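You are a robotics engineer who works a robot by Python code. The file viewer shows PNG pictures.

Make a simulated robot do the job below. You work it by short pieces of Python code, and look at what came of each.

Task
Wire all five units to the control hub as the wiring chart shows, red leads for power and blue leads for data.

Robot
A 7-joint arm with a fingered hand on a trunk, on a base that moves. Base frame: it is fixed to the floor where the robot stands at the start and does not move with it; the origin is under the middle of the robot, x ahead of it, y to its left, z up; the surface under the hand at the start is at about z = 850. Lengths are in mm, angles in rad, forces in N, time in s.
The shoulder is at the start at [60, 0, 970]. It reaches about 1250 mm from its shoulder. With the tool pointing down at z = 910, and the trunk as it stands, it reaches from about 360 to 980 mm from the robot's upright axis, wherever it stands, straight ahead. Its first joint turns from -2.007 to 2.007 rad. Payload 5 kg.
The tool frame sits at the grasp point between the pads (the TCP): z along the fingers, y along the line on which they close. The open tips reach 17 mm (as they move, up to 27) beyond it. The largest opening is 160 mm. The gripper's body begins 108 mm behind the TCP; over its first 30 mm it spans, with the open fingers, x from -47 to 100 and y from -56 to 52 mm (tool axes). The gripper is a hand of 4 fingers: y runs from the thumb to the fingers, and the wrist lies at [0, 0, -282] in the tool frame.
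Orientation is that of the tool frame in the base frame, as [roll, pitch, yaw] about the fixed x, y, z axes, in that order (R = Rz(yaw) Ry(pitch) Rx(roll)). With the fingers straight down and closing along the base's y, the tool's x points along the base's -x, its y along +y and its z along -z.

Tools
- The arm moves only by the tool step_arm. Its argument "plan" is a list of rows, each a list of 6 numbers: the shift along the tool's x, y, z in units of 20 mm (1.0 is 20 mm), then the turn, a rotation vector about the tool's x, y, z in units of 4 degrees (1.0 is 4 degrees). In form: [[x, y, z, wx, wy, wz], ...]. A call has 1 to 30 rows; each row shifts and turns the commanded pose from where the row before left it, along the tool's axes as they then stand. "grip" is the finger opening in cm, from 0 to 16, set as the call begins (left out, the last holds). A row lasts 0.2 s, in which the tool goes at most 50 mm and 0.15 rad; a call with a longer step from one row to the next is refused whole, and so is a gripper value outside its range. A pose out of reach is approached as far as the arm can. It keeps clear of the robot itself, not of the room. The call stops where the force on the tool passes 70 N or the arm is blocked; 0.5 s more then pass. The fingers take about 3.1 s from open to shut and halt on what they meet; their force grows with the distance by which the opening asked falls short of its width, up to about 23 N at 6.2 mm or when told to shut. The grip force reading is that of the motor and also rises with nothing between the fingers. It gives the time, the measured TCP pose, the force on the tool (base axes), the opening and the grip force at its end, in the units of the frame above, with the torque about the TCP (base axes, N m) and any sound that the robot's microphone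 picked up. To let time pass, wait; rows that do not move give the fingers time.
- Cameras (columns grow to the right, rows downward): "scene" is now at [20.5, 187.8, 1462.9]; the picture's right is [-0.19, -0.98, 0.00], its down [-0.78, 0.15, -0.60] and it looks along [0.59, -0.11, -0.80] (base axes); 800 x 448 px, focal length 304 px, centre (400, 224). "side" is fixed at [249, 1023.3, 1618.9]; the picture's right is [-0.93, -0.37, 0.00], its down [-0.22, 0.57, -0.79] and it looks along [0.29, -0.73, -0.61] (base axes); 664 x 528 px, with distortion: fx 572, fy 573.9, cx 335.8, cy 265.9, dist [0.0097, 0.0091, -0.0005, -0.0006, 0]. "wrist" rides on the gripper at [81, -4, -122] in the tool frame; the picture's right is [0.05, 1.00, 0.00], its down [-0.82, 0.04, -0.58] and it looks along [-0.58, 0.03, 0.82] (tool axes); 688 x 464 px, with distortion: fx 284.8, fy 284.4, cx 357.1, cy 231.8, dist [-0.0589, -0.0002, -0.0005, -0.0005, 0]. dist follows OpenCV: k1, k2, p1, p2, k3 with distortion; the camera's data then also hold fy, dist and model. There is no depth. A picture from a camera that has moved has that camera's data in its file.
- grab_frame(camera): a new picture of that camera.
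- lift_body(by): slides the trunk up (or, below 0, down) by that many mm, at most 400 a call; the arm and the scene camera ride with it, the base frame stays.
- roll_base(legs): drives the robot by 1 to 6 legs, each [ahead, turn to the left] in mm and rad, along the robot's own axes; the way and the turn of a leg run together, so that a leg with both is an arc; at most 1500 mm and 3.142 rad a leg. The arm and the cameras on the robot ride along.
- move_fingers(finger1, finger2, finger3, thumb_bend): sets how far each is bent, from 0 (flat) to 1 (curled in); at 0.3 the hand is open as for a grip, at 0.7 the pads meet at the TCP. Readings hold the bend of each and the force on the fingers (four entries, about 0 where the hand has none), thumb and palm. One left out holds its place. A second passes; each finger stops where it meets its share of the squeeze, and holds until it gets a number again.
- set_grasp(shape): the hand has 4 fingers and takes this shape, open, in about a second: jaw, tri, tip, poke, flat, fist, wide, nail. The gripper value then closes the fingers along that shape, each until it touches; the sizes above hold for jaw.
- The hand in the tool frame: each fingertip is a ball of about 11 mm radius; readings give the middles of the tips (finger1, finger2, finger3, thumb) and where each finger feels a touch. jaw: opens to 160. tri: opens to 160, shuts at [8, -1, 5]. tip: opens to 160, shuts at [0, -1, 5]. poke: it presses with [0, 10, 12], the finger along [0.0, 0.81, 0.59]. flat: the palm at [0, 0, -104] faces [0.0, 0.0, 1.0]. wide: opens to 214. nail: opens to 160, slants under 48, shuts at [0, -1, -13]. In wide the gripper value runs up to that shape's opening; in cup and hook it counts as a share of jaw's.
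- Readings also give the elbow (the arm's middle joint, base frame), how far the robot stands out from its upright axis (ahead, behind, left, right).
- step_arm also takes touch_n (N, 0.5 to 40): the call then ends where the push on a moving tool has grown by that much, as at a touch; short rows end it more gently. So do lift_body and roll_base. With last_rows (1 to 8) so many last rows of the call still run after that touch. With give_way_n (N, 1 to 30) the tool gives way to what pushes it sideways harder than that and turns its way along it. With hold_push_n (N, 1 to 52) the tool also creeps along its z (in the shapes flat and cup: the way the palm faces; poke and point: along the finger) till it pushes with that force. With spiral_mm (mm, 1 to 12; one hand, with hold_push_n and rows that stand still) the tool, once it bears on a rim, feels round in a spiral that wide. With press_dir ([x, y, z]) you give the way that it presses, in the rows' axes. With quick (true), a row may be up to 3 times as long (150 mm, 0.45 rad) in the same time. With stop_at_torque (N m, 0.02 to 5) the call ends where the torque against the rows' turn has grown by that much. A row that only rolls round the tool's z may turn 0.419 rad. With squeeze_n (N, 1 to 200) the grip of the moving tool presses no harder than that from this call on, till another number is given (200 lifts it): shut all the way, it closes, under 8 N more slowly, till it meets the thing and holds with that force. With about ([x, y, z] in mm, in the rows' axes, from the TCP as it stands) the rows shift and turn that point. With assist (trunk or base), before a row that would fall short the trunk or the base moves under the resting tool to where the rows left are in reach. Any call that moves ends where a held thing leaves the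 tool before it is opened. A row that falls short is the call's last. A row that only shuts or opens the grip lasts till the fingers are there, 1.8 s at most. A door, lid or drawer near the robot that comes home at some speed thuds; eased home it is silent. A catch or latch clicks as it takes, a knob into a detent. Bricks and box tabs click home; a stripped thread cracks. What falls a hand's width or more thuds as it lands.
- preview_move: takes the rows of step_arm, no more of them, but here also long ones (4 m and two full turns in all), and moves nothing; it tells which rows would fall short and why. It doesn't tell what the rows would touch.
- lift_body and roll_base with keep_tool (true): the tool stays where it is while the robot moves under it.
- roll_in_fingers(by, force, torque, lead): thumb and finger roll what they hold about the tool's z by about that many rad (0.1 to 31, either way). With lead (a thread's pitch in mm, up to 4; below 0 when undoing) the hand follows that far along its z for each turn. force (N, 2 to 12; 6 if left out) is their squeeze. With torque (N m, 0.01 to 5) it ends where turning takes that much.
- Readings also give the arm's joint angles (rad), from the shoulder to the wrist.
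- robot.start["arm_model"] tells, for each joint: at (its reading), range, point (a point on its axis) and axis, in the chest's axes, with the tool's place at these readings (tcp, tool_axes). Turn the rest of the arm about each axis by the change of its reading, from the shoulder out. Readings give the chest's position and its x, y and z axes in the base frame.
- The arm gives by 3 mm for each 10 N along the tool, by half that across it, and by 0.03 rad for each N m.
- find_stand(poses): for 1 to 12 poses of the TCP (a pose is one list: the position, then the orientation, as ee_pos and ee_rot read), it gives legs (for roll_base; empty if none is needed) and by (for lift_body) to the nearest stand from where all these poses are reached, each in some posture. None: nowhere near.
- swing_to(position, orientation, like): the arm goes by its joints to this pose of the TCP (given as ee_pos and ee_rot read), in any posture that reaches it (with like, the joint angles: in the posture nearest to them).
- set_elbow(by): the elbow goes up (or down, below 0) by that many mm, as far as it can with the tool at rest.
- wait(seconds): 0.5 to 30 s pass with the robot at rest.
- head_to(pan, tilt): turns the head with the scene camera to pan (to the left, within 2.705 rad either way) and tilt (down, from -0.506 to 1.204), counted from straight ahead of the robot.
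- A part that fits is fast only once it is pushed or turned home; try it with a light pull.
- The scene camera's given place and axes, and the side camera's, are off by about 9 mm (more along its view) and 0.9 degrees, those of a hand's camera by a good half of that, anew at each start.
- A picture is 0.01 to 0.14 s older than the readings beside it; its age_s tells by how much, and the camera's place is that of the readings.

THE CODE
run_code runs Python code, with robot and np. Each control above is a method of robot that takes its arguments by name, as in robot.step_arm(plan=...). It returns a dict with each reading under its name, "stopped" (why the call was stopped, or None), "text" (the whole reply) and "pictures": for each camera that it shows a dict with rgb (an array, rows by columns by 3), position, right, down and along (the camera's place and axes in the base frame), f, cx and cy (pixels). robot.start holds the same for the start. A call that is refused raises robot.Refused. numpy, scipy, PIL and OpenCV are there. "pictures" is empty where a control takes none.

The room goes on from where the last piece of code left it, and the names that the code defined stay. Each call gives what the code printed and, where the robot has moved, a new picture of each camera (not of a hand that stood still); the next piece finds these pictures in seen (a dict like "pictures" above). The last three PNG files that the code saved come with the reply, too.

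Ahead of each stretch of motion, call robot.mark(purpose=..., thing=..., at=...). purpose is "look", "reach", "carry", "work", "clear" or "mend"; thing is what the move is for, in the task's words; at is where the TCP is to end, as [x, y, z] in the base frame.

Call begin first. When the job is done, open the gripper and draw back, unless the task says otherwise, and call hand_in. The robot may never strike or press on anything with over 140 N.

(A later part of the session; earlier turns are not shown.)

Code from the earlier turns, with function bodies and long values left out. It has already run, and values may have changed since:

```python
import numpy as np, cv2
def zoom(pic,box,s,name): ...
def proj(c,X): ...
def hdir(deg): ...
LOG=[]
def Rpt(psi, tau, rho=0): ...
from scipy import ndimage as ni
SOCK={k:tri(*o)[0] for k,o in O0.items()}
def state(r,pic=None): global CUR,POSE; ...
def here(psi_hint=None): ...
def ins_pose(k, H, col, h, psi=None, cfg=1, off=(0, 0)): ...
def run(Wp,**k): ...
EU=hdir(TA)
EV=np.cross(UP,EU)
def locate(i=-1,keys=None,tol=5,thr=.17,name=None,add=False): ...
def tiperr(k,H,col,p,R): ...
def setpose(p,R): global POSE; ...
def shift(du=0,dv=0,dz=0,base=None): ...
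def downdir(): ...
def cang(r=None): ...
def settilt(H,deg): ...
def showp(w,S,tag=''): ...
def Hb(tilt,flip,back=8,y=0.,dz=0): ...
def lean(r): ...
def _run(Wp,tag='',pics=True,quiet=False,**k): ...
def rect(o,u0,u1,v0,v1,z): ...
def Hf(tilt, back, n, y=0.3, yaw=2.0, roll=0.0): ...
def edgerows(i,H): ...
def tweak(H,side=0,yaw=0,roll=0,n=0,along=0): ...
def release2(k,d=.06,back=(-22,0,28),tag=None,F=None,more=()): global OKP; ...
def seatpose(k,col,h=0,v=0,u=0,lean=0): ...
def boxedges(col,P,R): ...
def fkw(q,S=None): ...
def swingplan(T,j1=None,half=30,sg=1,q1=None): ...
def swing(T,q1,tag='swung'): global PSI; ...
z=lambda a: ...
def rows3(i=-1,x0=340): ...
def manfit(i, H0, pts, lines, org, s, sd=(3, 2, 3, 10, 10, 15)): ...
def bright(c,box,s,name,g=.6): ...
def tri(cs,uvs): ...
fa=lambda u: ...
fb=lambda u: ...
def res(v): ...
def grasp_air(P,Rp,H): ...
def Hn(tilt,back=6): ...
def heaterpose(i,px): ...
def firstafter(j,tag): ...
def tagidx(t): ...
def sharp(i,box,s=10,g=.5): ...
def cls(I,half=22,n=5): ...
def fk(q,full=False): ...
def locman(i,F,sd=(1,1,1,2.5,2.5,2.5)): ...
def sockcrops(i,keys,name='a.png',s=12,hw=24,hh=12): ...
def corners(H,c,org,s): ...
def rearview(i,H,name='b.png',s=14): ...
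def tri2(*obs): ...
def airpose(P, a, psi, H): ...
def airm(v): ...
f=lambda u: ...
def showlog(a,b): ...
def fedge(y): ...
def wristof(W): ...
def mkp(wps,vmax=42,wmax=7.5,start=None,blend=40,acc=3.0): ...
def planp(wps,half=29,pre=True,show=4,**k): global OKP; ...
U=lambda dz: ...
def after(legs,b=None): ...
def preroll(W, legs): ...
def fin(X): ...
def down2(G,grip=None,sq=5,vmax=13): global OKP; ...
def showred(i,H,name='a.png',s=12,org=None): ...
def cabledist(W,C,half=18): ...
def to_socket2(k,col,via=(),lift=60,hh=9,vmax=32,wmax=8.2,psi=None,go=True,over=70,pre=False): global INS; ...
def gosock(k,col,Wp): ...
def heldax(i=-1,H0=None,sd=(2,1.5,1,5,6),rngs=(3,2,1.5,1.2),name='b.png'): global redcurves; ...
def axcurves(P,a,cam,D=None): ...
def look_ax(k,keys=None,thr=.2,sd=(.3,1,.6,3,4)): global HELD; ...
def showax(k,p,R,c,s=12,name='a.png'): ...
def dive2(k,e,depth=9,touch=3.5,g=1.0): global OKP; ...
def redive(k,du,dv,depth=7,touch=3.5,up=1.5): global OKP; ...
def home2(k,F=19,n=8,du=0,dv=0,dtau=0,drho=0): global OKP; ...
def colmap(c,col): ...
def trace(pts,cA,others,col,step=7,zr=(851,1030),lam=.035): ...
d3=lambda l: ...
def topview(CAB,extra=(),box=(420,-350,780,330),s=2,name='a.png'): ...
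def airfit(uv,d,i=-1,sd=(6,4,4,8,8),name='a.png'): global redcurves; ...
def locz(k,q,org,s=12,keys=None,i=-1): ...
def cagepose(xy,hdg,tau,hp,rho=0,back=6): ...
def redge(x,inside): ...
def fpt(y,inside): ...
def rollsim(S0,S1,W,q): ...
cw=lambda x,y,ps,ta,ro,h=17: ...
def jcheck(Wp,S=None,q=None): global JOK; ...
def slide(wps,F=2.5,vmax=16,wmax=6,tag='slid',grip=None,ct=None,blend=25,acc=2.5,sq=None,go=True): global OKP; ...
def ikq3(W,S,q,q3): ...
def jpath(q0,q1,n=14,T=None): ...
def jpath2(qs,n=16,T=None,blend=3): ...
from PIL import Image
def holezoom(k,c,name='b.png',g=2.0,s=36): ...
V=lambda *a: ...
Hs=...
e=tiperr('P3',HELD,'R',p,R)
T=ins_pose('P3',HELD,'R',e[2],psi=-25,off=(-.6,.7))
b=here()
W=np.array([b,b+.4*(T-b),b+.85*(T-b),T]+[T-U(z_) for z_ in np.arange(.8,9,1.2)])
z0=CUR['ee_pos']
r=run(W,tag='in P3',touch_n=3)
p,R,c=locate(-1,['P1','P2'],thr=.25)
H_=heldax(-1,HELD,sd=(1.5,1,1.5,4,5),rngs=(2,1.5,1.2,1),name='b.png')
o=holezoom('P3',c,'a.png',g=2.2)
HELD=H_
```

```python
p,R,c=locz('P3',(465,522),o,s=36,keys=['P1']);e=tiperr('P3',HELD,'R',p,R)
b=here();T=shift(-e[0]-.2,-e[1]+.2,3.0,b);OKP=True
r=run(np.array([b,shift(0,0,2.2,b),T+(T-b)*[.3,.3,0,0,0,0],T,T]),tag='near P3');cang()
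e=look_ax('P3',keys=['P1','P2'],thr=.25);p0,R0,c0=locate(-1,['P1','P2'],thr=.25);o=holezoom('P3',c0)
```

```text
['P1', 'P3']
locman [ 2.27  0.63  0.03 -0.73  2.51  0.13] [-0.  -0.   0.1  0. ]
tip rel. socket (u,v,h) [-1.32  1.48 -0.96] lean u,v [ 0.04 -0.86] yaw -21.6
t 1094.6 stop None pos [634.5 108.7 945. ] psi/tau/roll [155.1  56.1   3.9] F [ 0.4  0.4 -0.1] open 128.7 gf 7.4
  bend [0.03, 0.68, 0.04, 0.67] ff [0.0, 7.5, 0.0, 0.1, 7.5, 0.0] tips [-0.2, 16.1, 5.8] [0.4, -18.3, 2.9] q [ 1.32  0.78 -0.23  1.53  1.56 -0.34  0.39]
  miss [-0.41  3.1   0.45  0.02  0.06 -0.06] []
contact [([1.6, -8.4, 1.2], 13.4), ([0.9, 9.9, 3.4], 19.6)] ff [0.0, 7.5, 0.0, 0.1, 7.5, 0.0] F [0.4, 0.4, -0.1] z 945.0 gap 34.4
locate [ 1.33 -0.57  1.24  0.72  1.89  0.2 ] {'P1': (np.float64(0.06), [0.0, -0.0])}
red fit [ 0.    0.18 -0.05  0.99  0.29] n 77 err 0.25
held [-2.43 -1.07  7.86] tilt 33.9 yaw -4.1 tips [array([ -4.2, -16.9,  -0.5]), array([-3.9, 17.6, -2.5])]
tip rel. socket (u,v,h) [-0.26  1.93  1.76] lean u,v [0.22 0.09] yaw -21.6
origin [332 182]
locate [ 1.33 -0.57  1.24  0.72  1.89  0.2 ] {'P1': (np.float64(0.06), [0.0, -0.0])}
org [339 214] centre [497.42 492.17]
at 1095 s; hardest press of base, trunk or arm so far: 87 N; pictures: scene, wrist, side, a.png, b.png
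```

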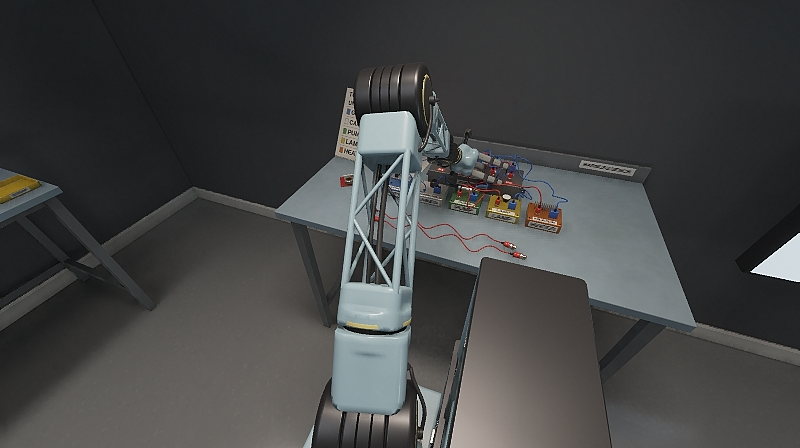

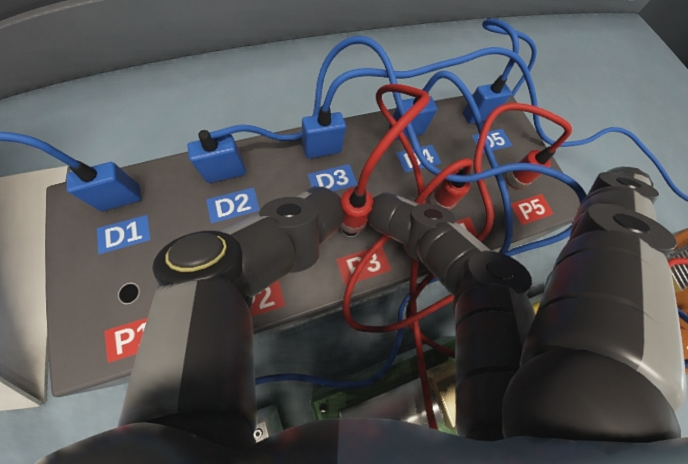

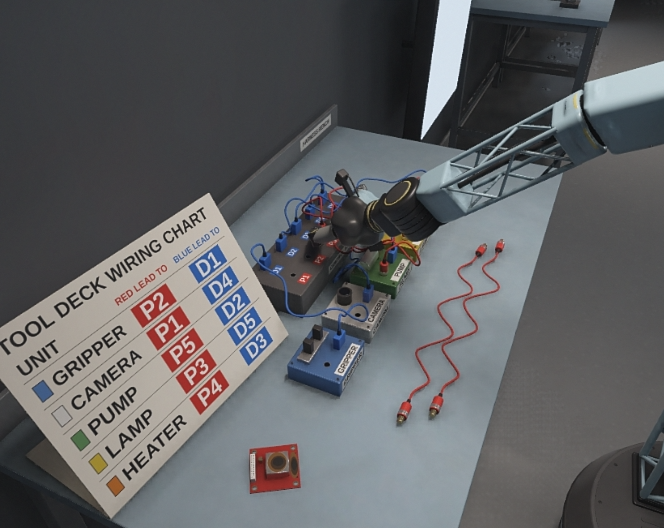

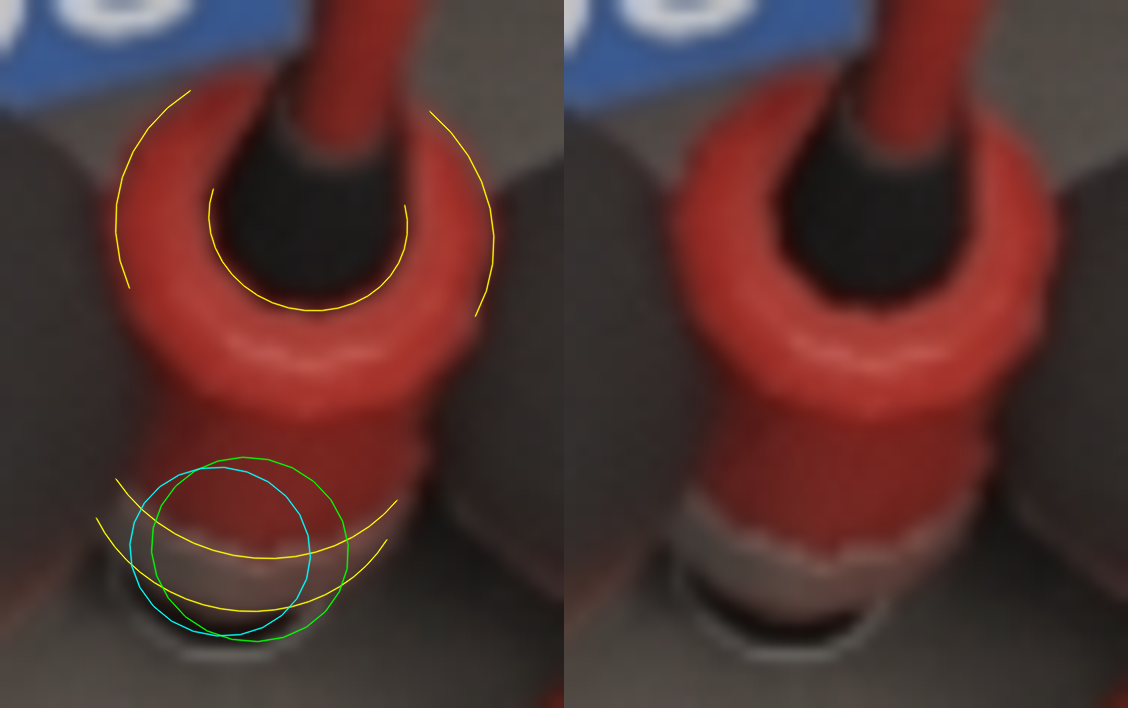

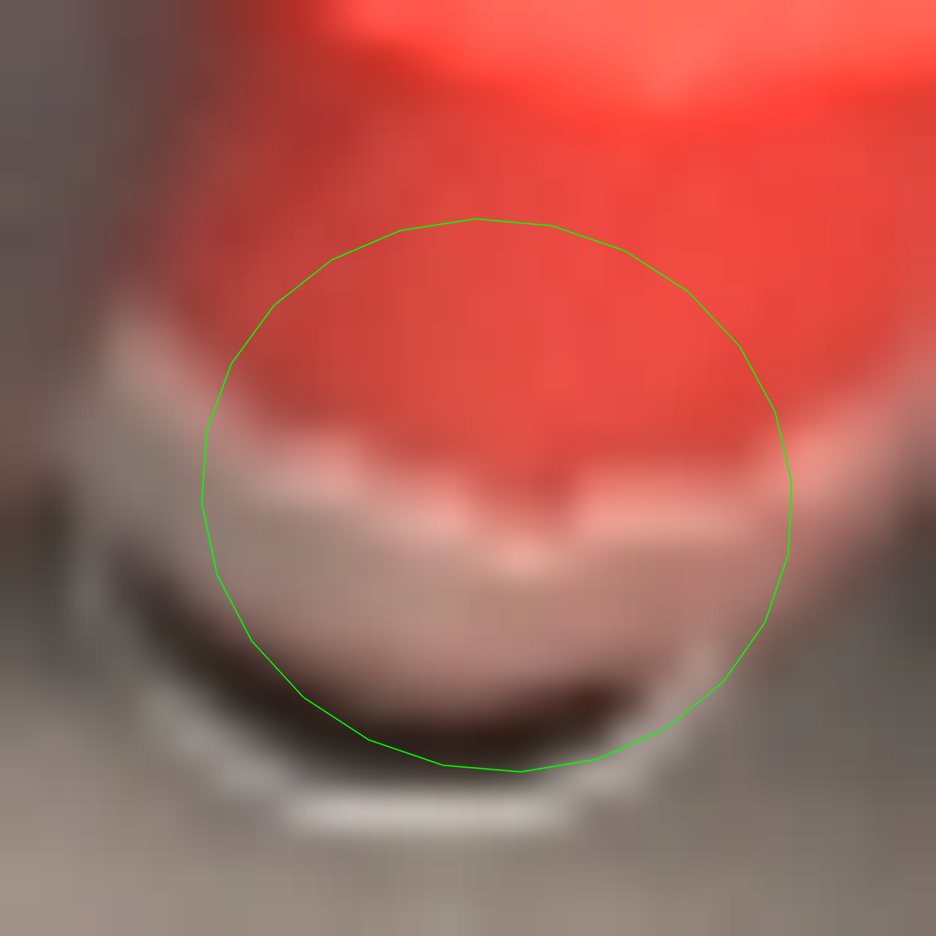

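```python
p,R,c=locz('P3',(405,508),o,s=36,keys=['P1']);e=tiperr('P3',HELD,'R',p,R)
d=.55*hdir(-25);print(d@EU,d@EV)
e=dive2('P3',np.array([-d@EU,-d@EV,3.4]),depth=9,touch=3.0);H_=heldax(-1,HELD,sd=(1.5,1,1.5,4,5),rngs=(2,1.5,1.2,1),name='b.png')
```

```text
['P1', 'P3']
locman [ 2.69 -0.86 -0.57  0.66  2.72  0.99] [-0.1 -0.   0.2  0. ]
tip rel. socket (u,v,h) [-1.06  0.84  3.7 ] lean u,v [0.21 0.07] yaw -21.7
0.5110938694904363 -0.20318232346661672
t 1096.5 stop stopped in row 7: the force on the tool changed by as much as was asked; the commanded pose now lies on the row's line, as far along as the tool got pos [635.6 108.4 940.5] psi/tau/roll [155.1  56.1   3.9] F [-0.3  1.   2.3] open 128.5 gf 7.4
  bend [0.03, 0.68, 0.04, 0.67] ff [0.0, 7.0, 0.0, 0.0, 7.7, 0.1] tips [-0.2, 16.1, 5.8] [0.4, -18.3, 2.9] q [ 1.32  0.78 -0.23  1.53  1.55 -0.34  0.41]
  miss [ 1.54  2.08  8.52  0.08 -0.11 -0.17] []
contact [([1.7, -8.0, 1.2], 14.6), ([0.4, 10.6, 4.0], 20.8)] ff [0.0, 7.0, 0.0, 0.0, 7.7, 0.1] F [-0.3, 1.0, 2.3] z 940.5 gap 34.4
moved [ 1.1 -0.2 -4.5] -> h -1.1
locate [ 2.09  0.56  1.16 -0.29  2.13 -0.68] {'P1': (np.float64(0.09), [0.0, 0.0])}
tip rel. socket (u,v,h) [-0.18  0.53 -0.71] lean u,v [0.11 0.15] yaw -21.6
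origin [332 182]
red fit [0.32 0.05 0.38 0.19 3.45] n 71 err 0.17
held [-2.59 -1.16  8.2 ] tilt 30.4 yaw -4.3 tips [array([ -4.6, -17. ,  -0.9]), array([-4. , 17.5, -3.1])]
origin [331 179]
at 1096 s; hardest press of base, trunk or arm so far: 87 N; pictures: scene, wrist, side, a.png, b.png
```

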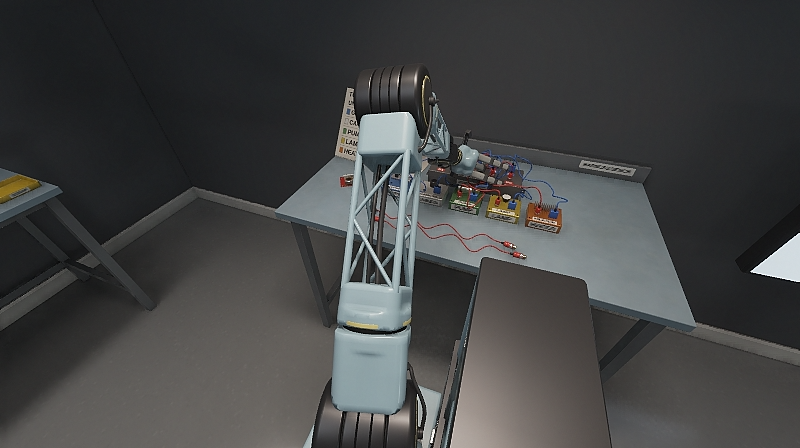

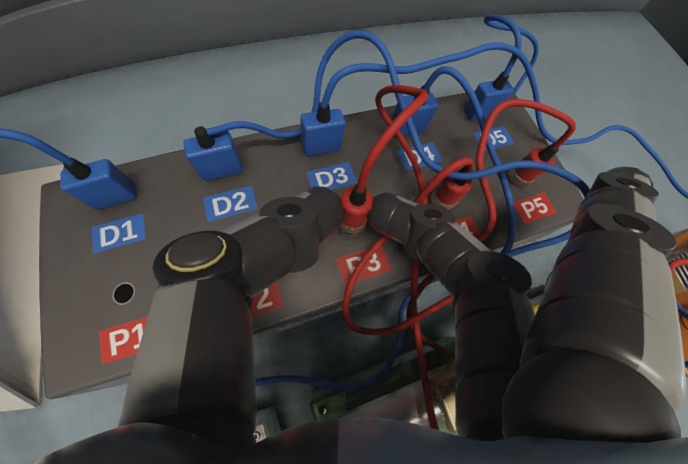

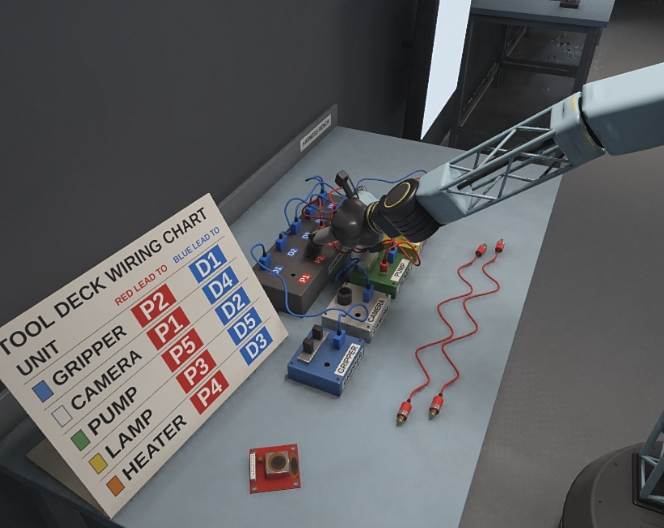

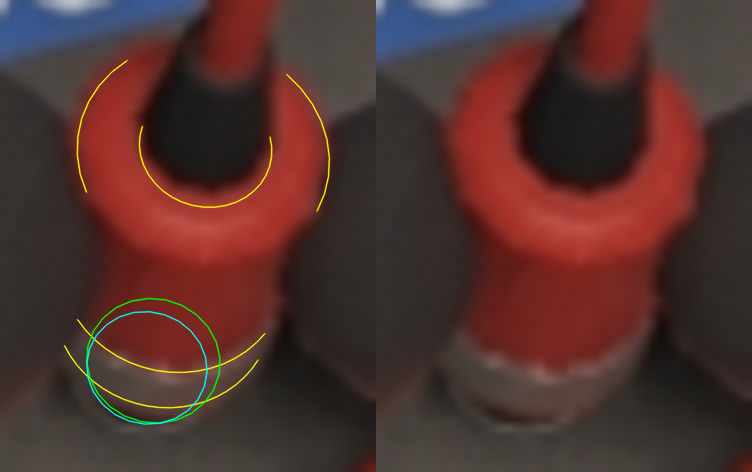

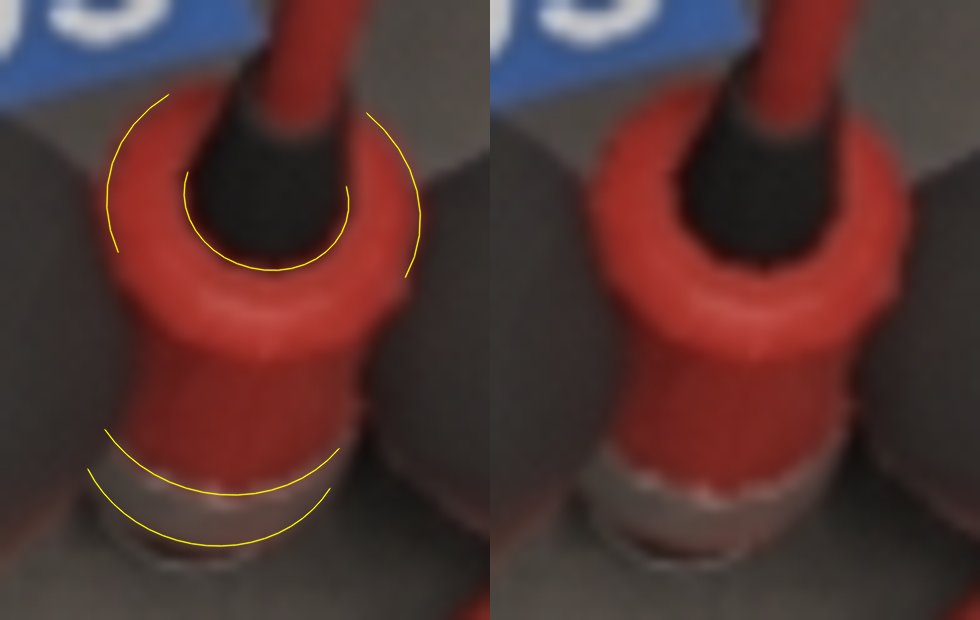

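```python
p0,R0,c0=locate(-1,['P1','P2'],thr=.25);o=holezoom('P3',c0,'a.png',g=2.2);tiperr('P3',H_,'R',p0,R0)
import matplotlib
def fitbezel(k,c,i=-1,rng=2.2,t0=95,t1=235,rb=5.75):
    im=LOG[i]['wrist']['rgb'].astype(float).mean(2);best=[]
    t=np.radians(np.linspace(t0,t1,40))[:,None]+np.radians(here()[3]+180-180)*0
    ring=lambda r_,du,dv:SOCK[k]+du*EU+dv*EV+r_*(np.cos(t)*EU+np.sin(t)*EV)
    val=lambda X:ni.map_coordinates(im,proj(c,X).T[::-1],order=3,prefilter=False)
    for du in np.arange(-rng,rng,.1):
        for dv in np.arange(-rng,rng,.1):
            best.append(((2*val(ring(rb,du,dv))-val(ring(rb-.9,du,dv))-val(ring(rb+.9,du,dv))).mean(),du,dv))
    best.sort(reverse=True);print(np.round(best[:3],2));return best[0][1:]
for i in range(-6,0):
    if 'P3' in LOG[i]['tag']:
        p_,R_,c_=locate(i,['P1'],thr=.25);print(LOG[i]['tag'],LOG[i]['r']['ee_pos']);fitbezel('P3',c_,i,t0=110,t1=195)
```

```text
locate [ 2.09  0.56  1.16 -0.29  2.13 -0.68] {'P1': (np.float64(0.09), [0.0, 0.0])}
org [337 213] centre [508.97 502.52]
tip rel. socket (u,v,h) [-1.28  1.12 -0.99] lean u,v [-3.02  1.6 ] yaw -21.9
Traceback (most recent call last):
  File "code572", line 2, in <module>
    import matplotlib
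ModuleNotFoundError: No module named 'matplotlib'
at 1096 s; hardest press of base, trunk or arm so far: 87 N; pictures: a.png
```

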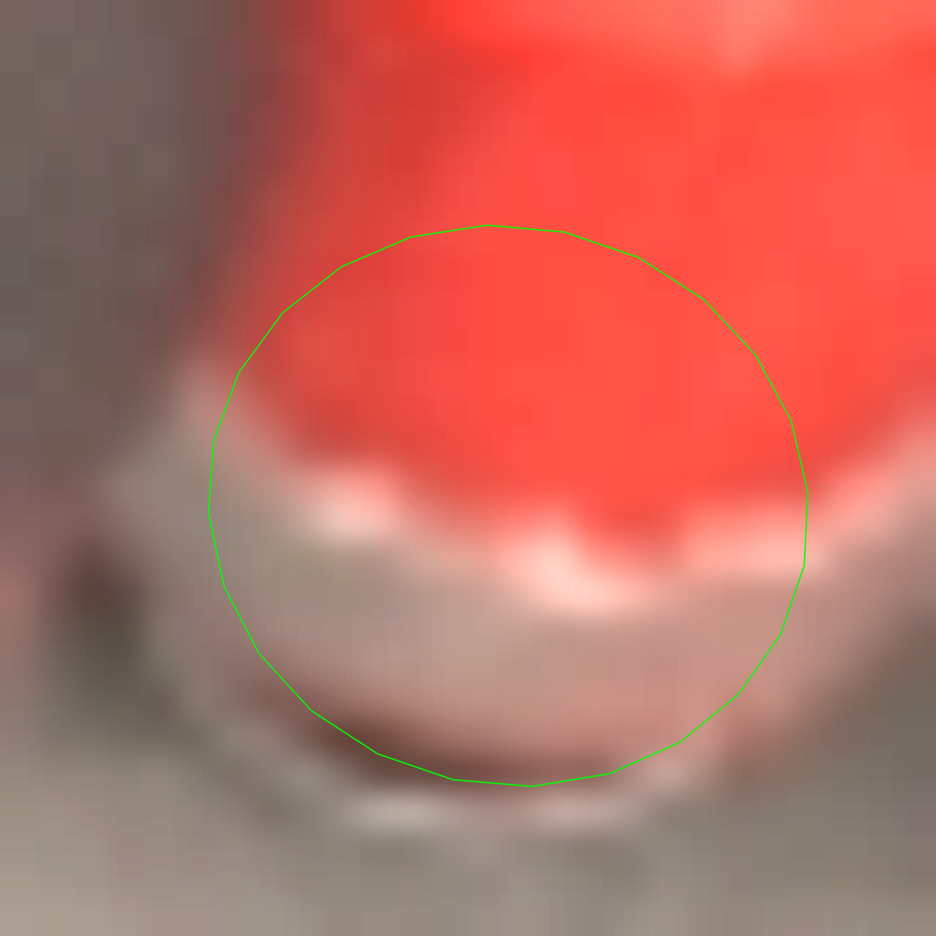

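```python
HELD=H_;b=here();OKP=True;z0=np.array(CUR['ee_pos'])
W=np.array([shift(-1.7*f,1.4*f,0,b) for f in(0,.15,.3,.45,.6,.75,.9,1,1,1)])
r=run(W,tag='in P3',hold_push_n=3.3,press_dir=downdir());cang();d=np.array(r['ee_pos'])-z0;print('moved',np.round([d@EU,d@EV,d[2]],1))
p,R,c=locate(-1,['P1','P2'],thr=.25);setpose(p,R);H_=heldax(-1,settilt(HELD,33) if False else HELD,sd=(1.5,1,1.5,5,5),rngs=(3,2,1.5,1.2,1),name='b.png');tiperr('P3',H_,'R',p,R);o=holezoom('P3',c,'a.png',g=2.2)
```

```text
t 1098.4 stop None pos [634.4 109.1 940.1] psi/tau/roll [155.   56.2   3.9] F [0.51 0.21 2.75] open 128.5 gf 7.8
  bend [0.03, 0.68, 0.04, 0.67] ff [0.0, 7.0, 0.0, 0.0, 7.7, 0.0] tips [-0.2, 16.1, 5.8] [0.4, -18.3, 2.9] q [ 1.32  0.78 -0.24  1.53  1.54 -0.34  0.42]
  miss [ 1.3   1.87 -1.46 -0.06  0.04 -0.16] []
contact [([2.2, -8.4, 1.2], 16.6), ([0.8, 9.8, 3.3], 19.1)] ff [0.0, 7.0, 0.0, 0.0, 7.7, 0.0] F [0.8, 0.0, 2.8] z 940.1 gap 34.4
moved [-1.2  0.6 -0.4]
locate [ 1.51 -0.13  1.2   0.31  1.91 -0.12] {'P1': (np.float64(0.07), [0.0, -0.0])}
red fit [-0.02 -0.08  0.33 -0.11 -1.93] n 67 err 0.15
held [-2.33 -1.07  8.57] tilt 32.4 yaw -4.2 tips [array([ -4.5, -16.9,  -1.2]), array([-4.1, 17.6, -3.3])]
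origin [331 179]
tip rel. socket (u,v,h) [-0.73  1.9  -3.32] lean u,v [-1.19  0.82] yaw -21.8
org [339 210] centre [514.15 509.6 ]
at 1098 s; hardest press of base, trunk or arm so far: 87 N; pictures: scene, wrist, side, b.png, a.png
```

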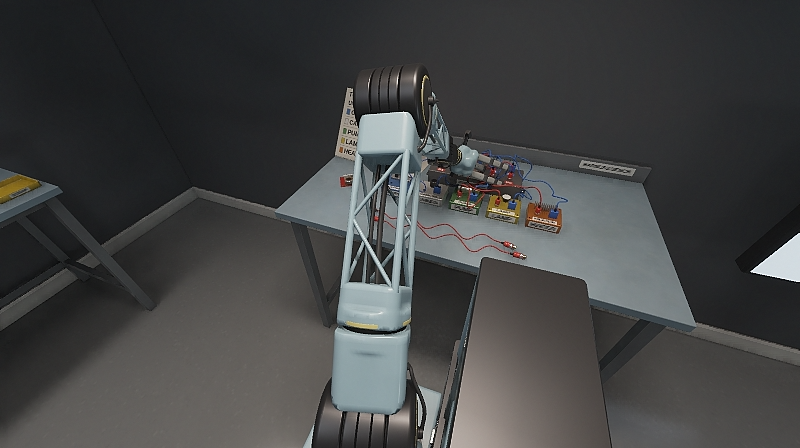

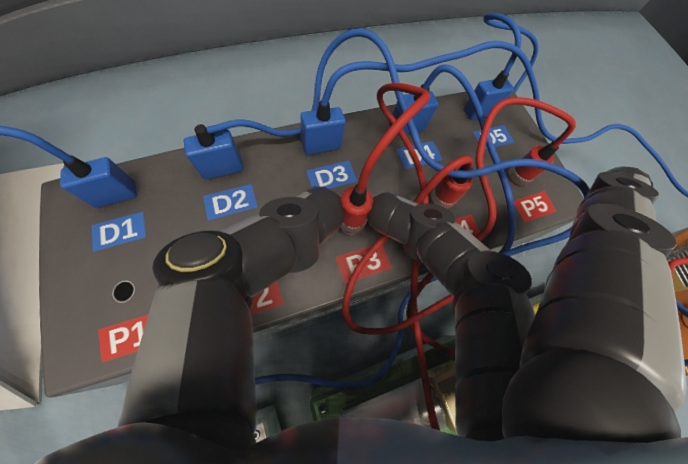

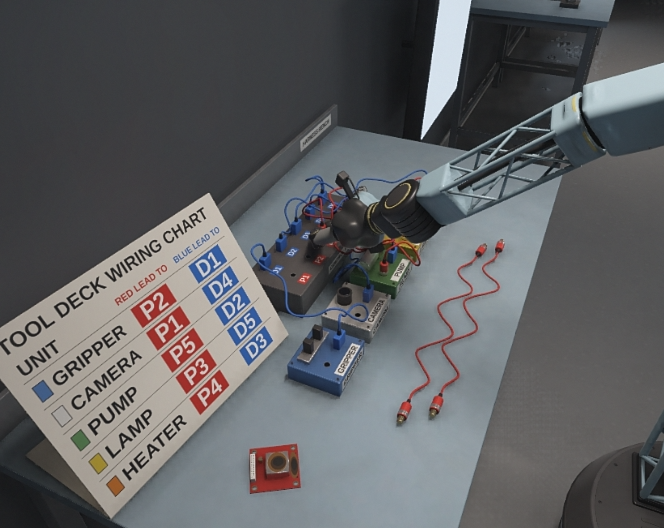

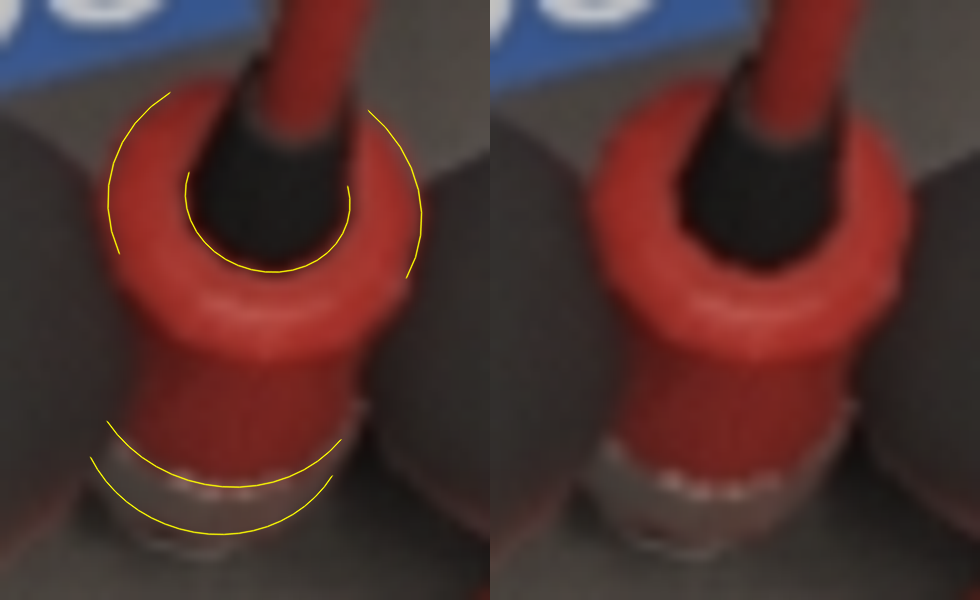

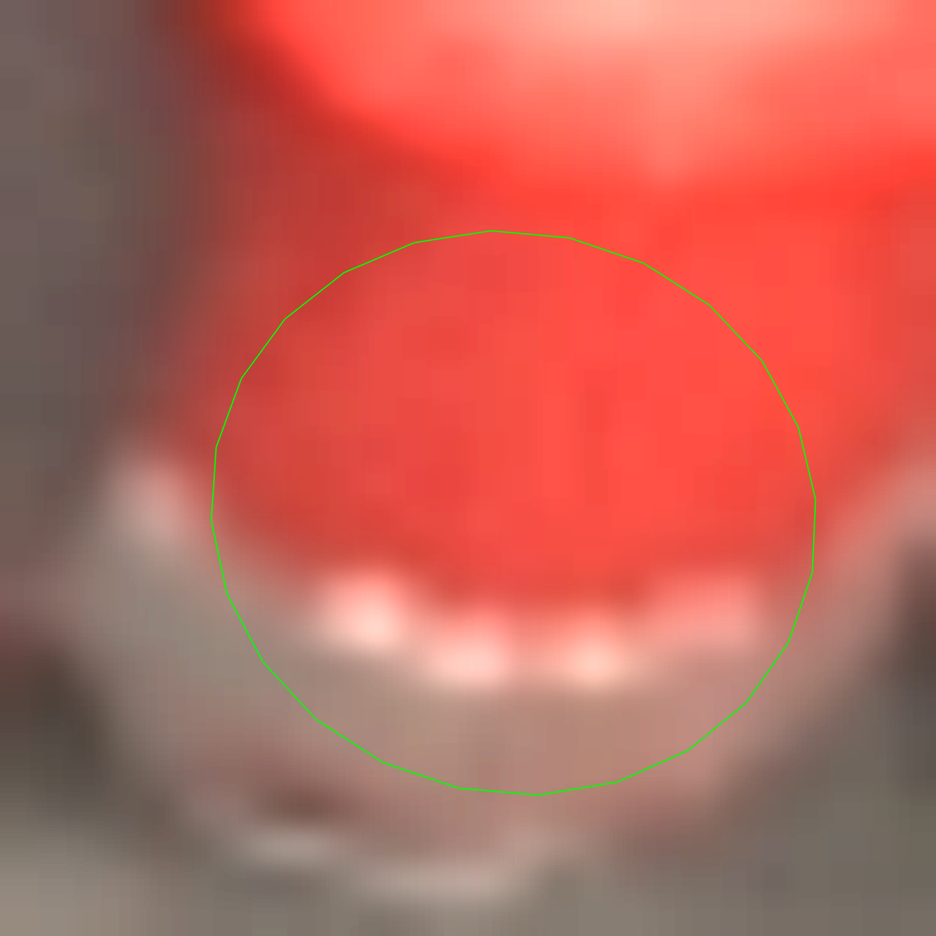

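```python
HELD=H_;b=here();OKP=True;z0=np.array(CUR['ee_pos'])
W=np.array([shift(-.7*f,.4*f,0,b) for f in(0,.3,.6,1,1,1,1,1)])
r=run(W,tag='in P3',hold_push_n=5,press_dir=downdir());cang();d=np.array(r['ee_pos'])-z0;print('moved',np.round([d@EU,d@EV,d[2]],1))
p,R,c=locate(-1,['P1','P2'],thr=.25);setpose(p,R);H_=heldax(-1,HELD,sd=(1.5,1,1.5,5,5),rngs=(3,2,1.5,1.2,1),name='b.png');tiperr('P3',H_,'R',p,R)
ims=[np.array(Image.fromarray(LOG[i]['wrist']['rgb']).crop((332,178,382,245)).resize((500,670),Image.BICUBIC)) for i in(-3,-2,-1)];Image.fromarray(np.clip(np.hstack(ims)*1.5,0,255).astype(np.uint8)).save('a.png')
```

```text
t 1100.0 stop None pos [633.3 109.5 940. ] psi/tau/roll [155.   56.5   3.8] F [0.75 0.13 3.99] open 128.4 gf 7.6
  bend [0.03, 0.68, 0.04, 0.67] ff [0.1, 7.1, 0.1, 0.0, 7.8, 0.0] tips [-0.2, 16.1, 5.8] [0.4, -18.3, 2.9] q [ 1.31  0.78 -0.24  1.54  1.52 -0.34  0.44]
  miss [ 0.97  1.61  1.28  0.12  0.29 -0.06] []
contact [([1.7, -8.4, 1.2], 13.9), ([0.3, 9.8, 2.8], 16.0)] ff [0.1, 7.1, 0.1, 0.0, 7.8, 0.0] F [0.1, 0.2, 3.9] z 940.0 gap 34.4
moved [-1.1  0.3 -0.1]
locate [ 1.79  0.38  1.13 -0.15  1.99 -0.52] {'P1': (np.float64(0.06), [0.0, 0.0])}
red fit [-0.26 -0.03  0.   -0.06 -1.23] n 68 err 0.17
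held [-2.06 -1.02  8.48] tilt 33.6 yaw -4.1 tips [array([ -4.3, -16.9,  -1.2]), array([-3.9, 17.6, -3.3])]
origin [331 179]
tip rel. socket (u,v,h) [-0.62  1.53 -2.71] lean u,v [0.16 0.14] yaw -21.6
at 1100 s; hardest press of base, trunk or arm so far: 87 N; pictures: scene, wrist, side, b.png, a.png
```

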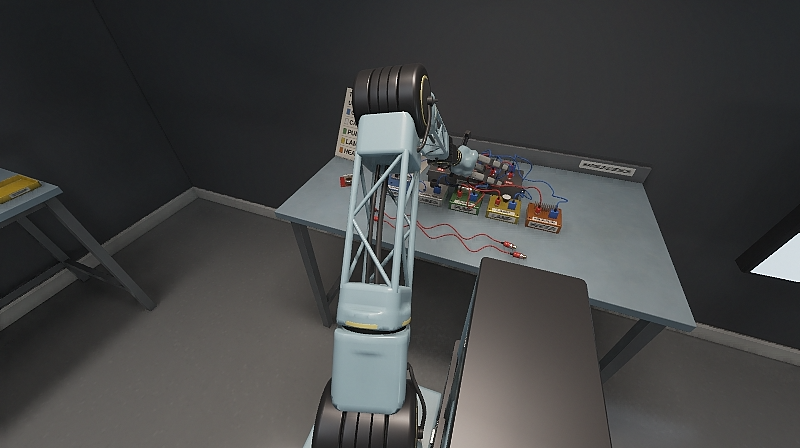

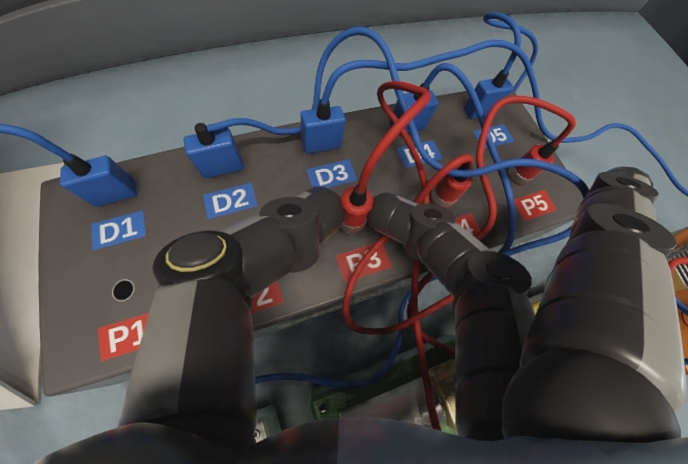

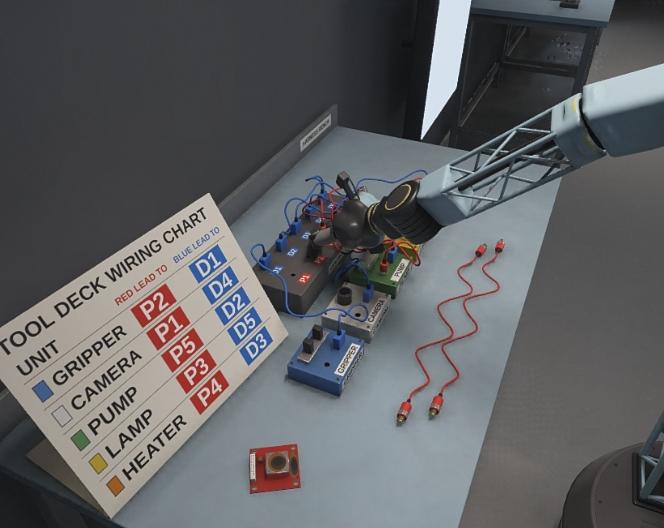

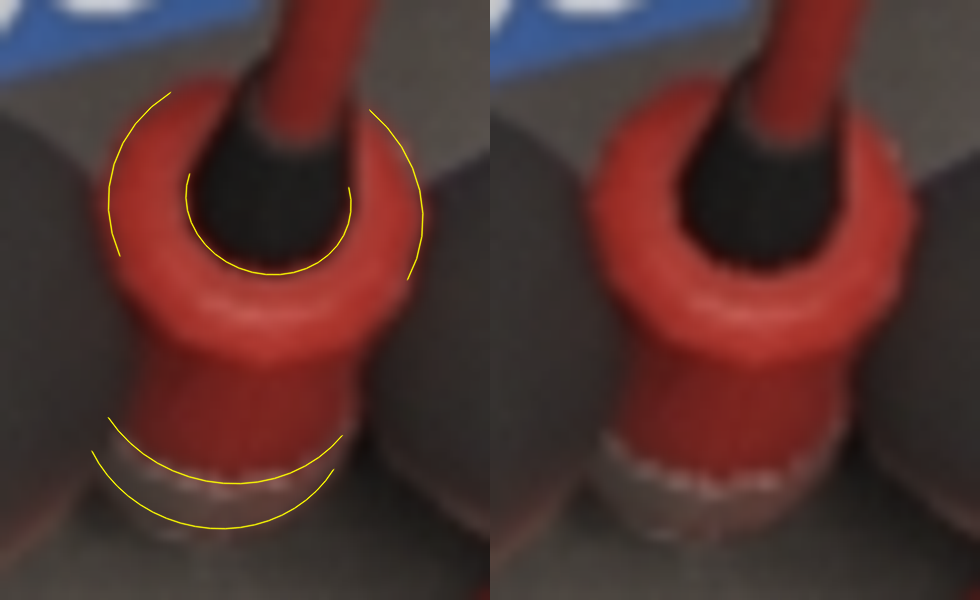

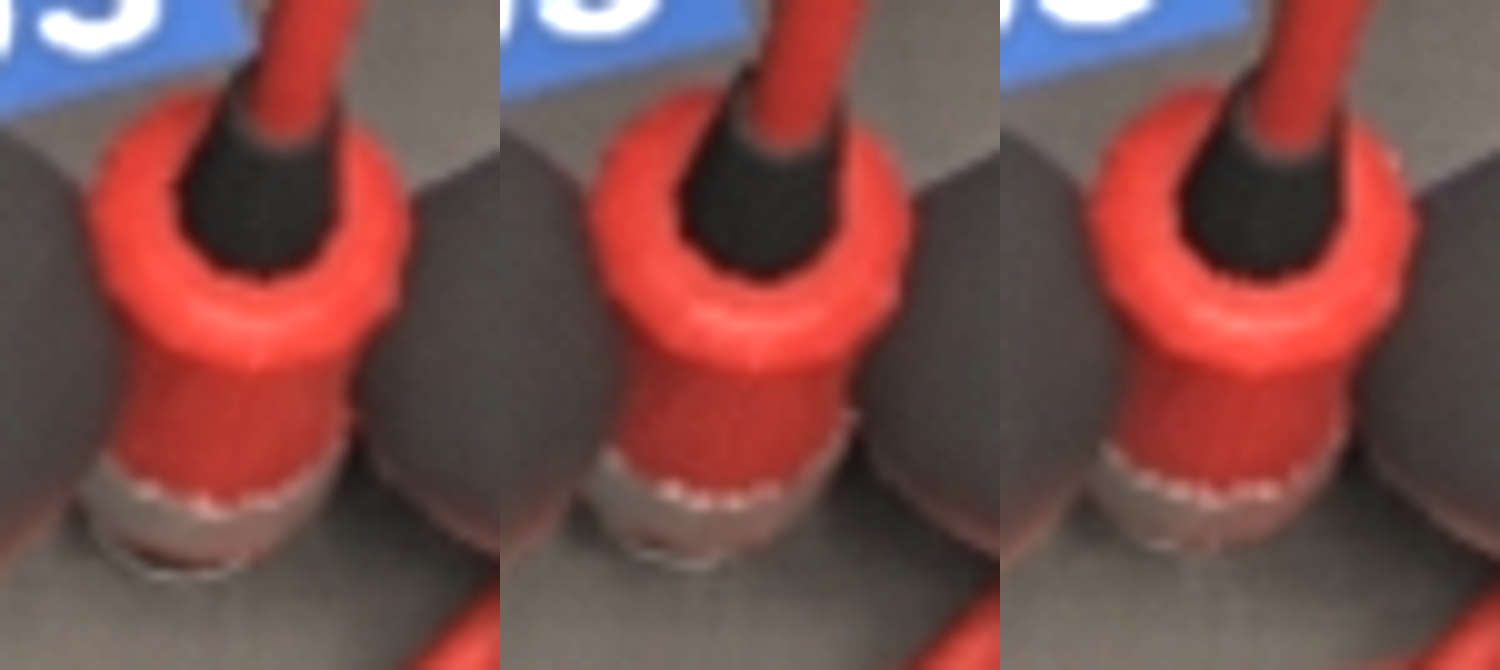

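```python
HELD=H_;b=here();OKP=True;z0=np.array(CUR['ee_pos'])
W=np.array([b-U(z_) for z_ in(0,1,2,3,3.8,3.8,3.8)])
r=run(W,tag='in P3');cang();d=np.array(r['ee_pos'])-z0;print('moved',np.round([d@EU,d@EV,d[2]],1))
p,R,c=locate(-1,['P1','P2'],thr=.25);setpose(p,R);H_=heldax(-1,tweak(HELD,along=-1.5),sd=(2.5,1,1.5,5,5),rngs=(3,2,1.5,1.2,1),name='b.png');tiperr('P3',H_,'R',p,R)
ims=[np.array(Image.fromarray(LOG[i]['wrist']['rgb']).crop((332,172,382,239)).resize((500,670),Image.BICUBIC)) for i in(-2,-1)];Image.fromarray(np.clip(np.hstack(ims)*1.5,0,255).astype(np.uint8)).save('a.png')
```

```text
t 1101.3 stop None pos [633.4 110.4 936.7] psi/tau/roll [155.   56.6   3.9] F [ 0.73 -0.2   6.96] open 128.3 gf 7.3
  bend [0.03, 0.68, 0.04, 0.67] ff [0.1, 7.4, 0.0, 0.1, 7.7, 0.1] tips [-0.2, 16.1, 5.8] [0.4, -18.3, 2.9] q [ 1.31  0.78 -0.24  1.54  1.51 -0.34  0.46]
  miss [ 0.    2.13  2.24 -0.03  0.18 -0.12] []
contact [([1.6, -7.8, 1.2], 14.4), ([0.6, 10.3, 3.0], 16.5)] ff [0.1, 7.4, 0.0, 0.1, 7.7, 0.1] F [-0.2, 0.6, 5.9] z 936.7 gap 34.4
moved [ 0.   0.9 -3.3]
locate [ 1.41  0.29  0.99 -0.1   1.73 -0.42] {'P1': (np.float64(0.07), [0.0, 0.0])}
red fit [ 1.03 -0.04  0.17 -0.11 -1.03] n 68 err 0.14
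held [-1.55 -0.94  8.38] tilt 34.6 yaw -4.0 tips [array([ -3.8, -16.8,  -1.4]), array([-3.5, 17.6, -3.4])]
origin [331 179]
tip rel. socket (u,v,h) [-0.64  1.63 -4.6 ] lean u,v [ 1.25 -0.4 ] yaw -21.5
at 1101 s; hardest press of base, trunk or arm so far: 87 N; pictures: scene, wrist, side, b.png, a.png
```

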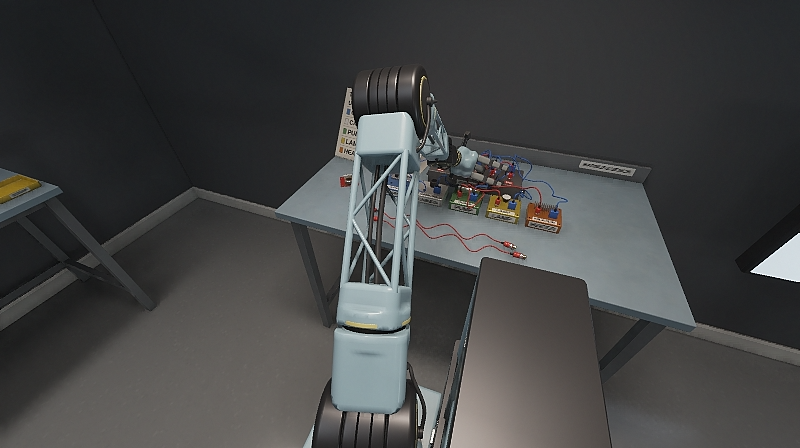

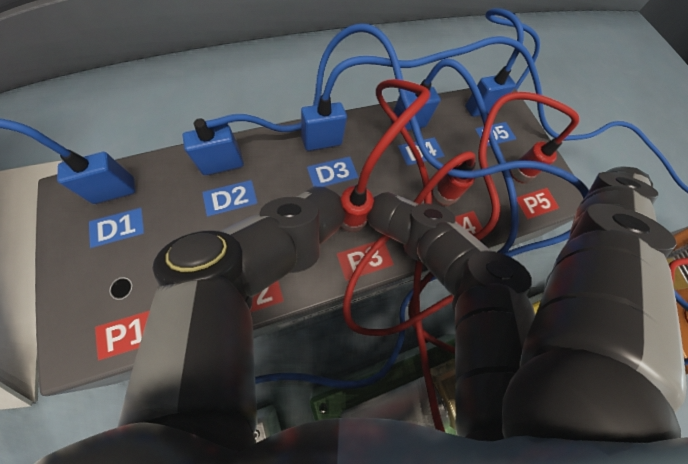

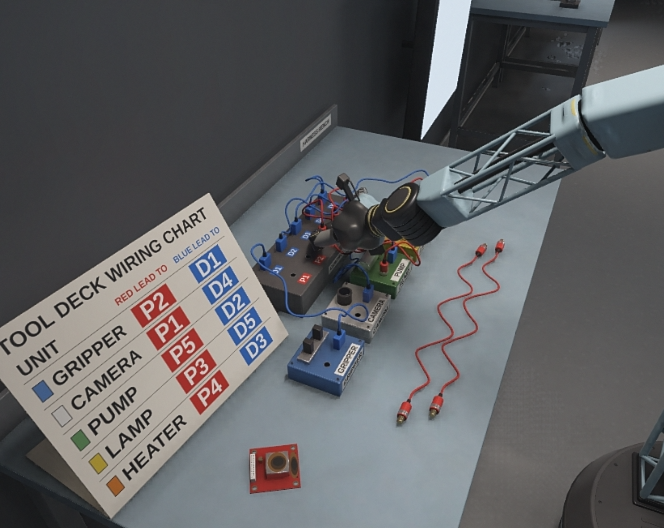

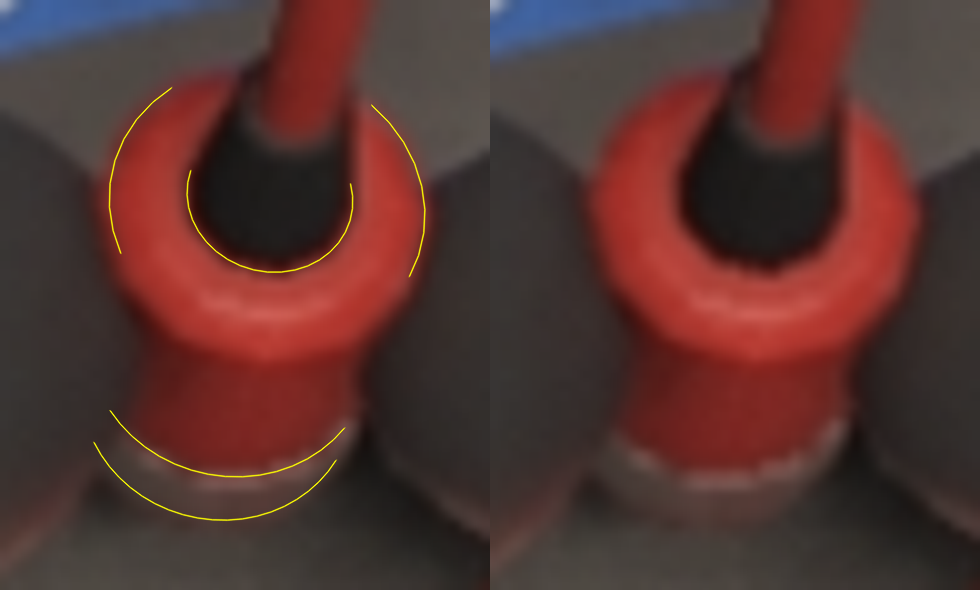

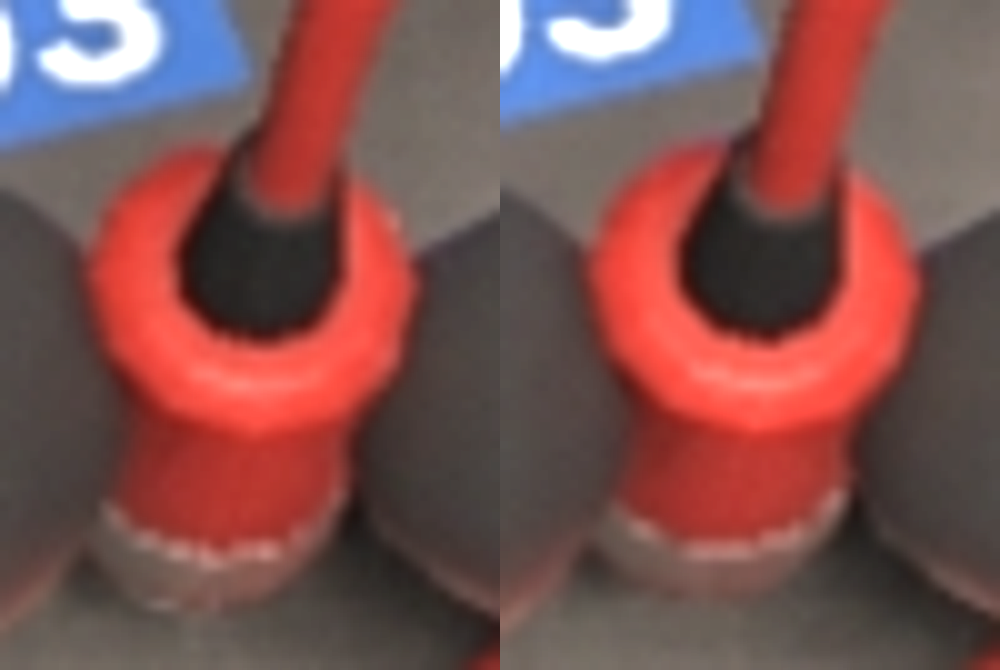

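```python
Pold=H_[0];Pn_=np.array([-6.3,-.8,9.1]);b=here();Rt=Rpt(*b[3:]);T=b+np.r_[Rt@(Pold-Pn_),0,0,0]+U(2.2);print(T-b)
robot.mark(purpose='work',thing='red lead into socket P3',at=T[:3].round().tolist());OKP=True
up=b+U(1.8)
r=run(np.array([b,up,up,up+.5*(T-up),T,T]),grip=2.2,tag='regrip P3');cang()
H6=heldax(-1,(Pn_,H_[1]),sd=(3,2,2,5,6),rngs=(3,2,1.5,1.2));p,R,c=locate(-1,['P1','P2'],thr=.25);tiperr('P3',H6,'R',p,R)
```

```text
[ 2.   -0.45  6.55  0.    0.    0.  ]
t 1102.8 stop None pos [636.4 110.5 939.7] psi/tau/roll [155.   56.2   3.9] F [0.1 0.8 0.1] open 21.2 gf 0.0
  bend [0.03, 0.64, 0.01, 0.65] ff [0.0, 0.0, 0.0, 0.0, 0.1, 0.0] tips [0.5, 21.9, 7.4] [0.6, -23.5, 3.6] q [ 1.32  0.78 -0.24  1.53  1.54 -0.35  0.41]
  miss [ 0.97  2.26 -2.67  0.02 -0.38 -0.05] []
contact [None, None] ff [0.0, 0.0, 0.0, 0.0, 0.1, 0.0] F [0.1, 0.8, 0.1] z 939.7 gap 45.4
red fit [-1.07 -0.89  0.7   0.08  0.29] n 71 err 0.15
held [-5.09  0.16  9.07] tilt 34.3 yaw -4.1 tips [array([ -7.1, -21.3,   1.8]), array([-6.1, 24.2, -1.3])]
origin [333 184]
locate [ 1.21  0.36  0.81 -0.17  1.53 -0.47] {'P1': (np.float64(0.06), [0.0, 0.0])}
tip rel. socket (u,v,h) [-0.43  1.6  -4.74] lean u,v [ 0.64 -0.12] yaw -21.6
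at 1103 s; hardest press of base, trunk or arm so far: 87 N; pictures: scene, wrist, side, b.png
```

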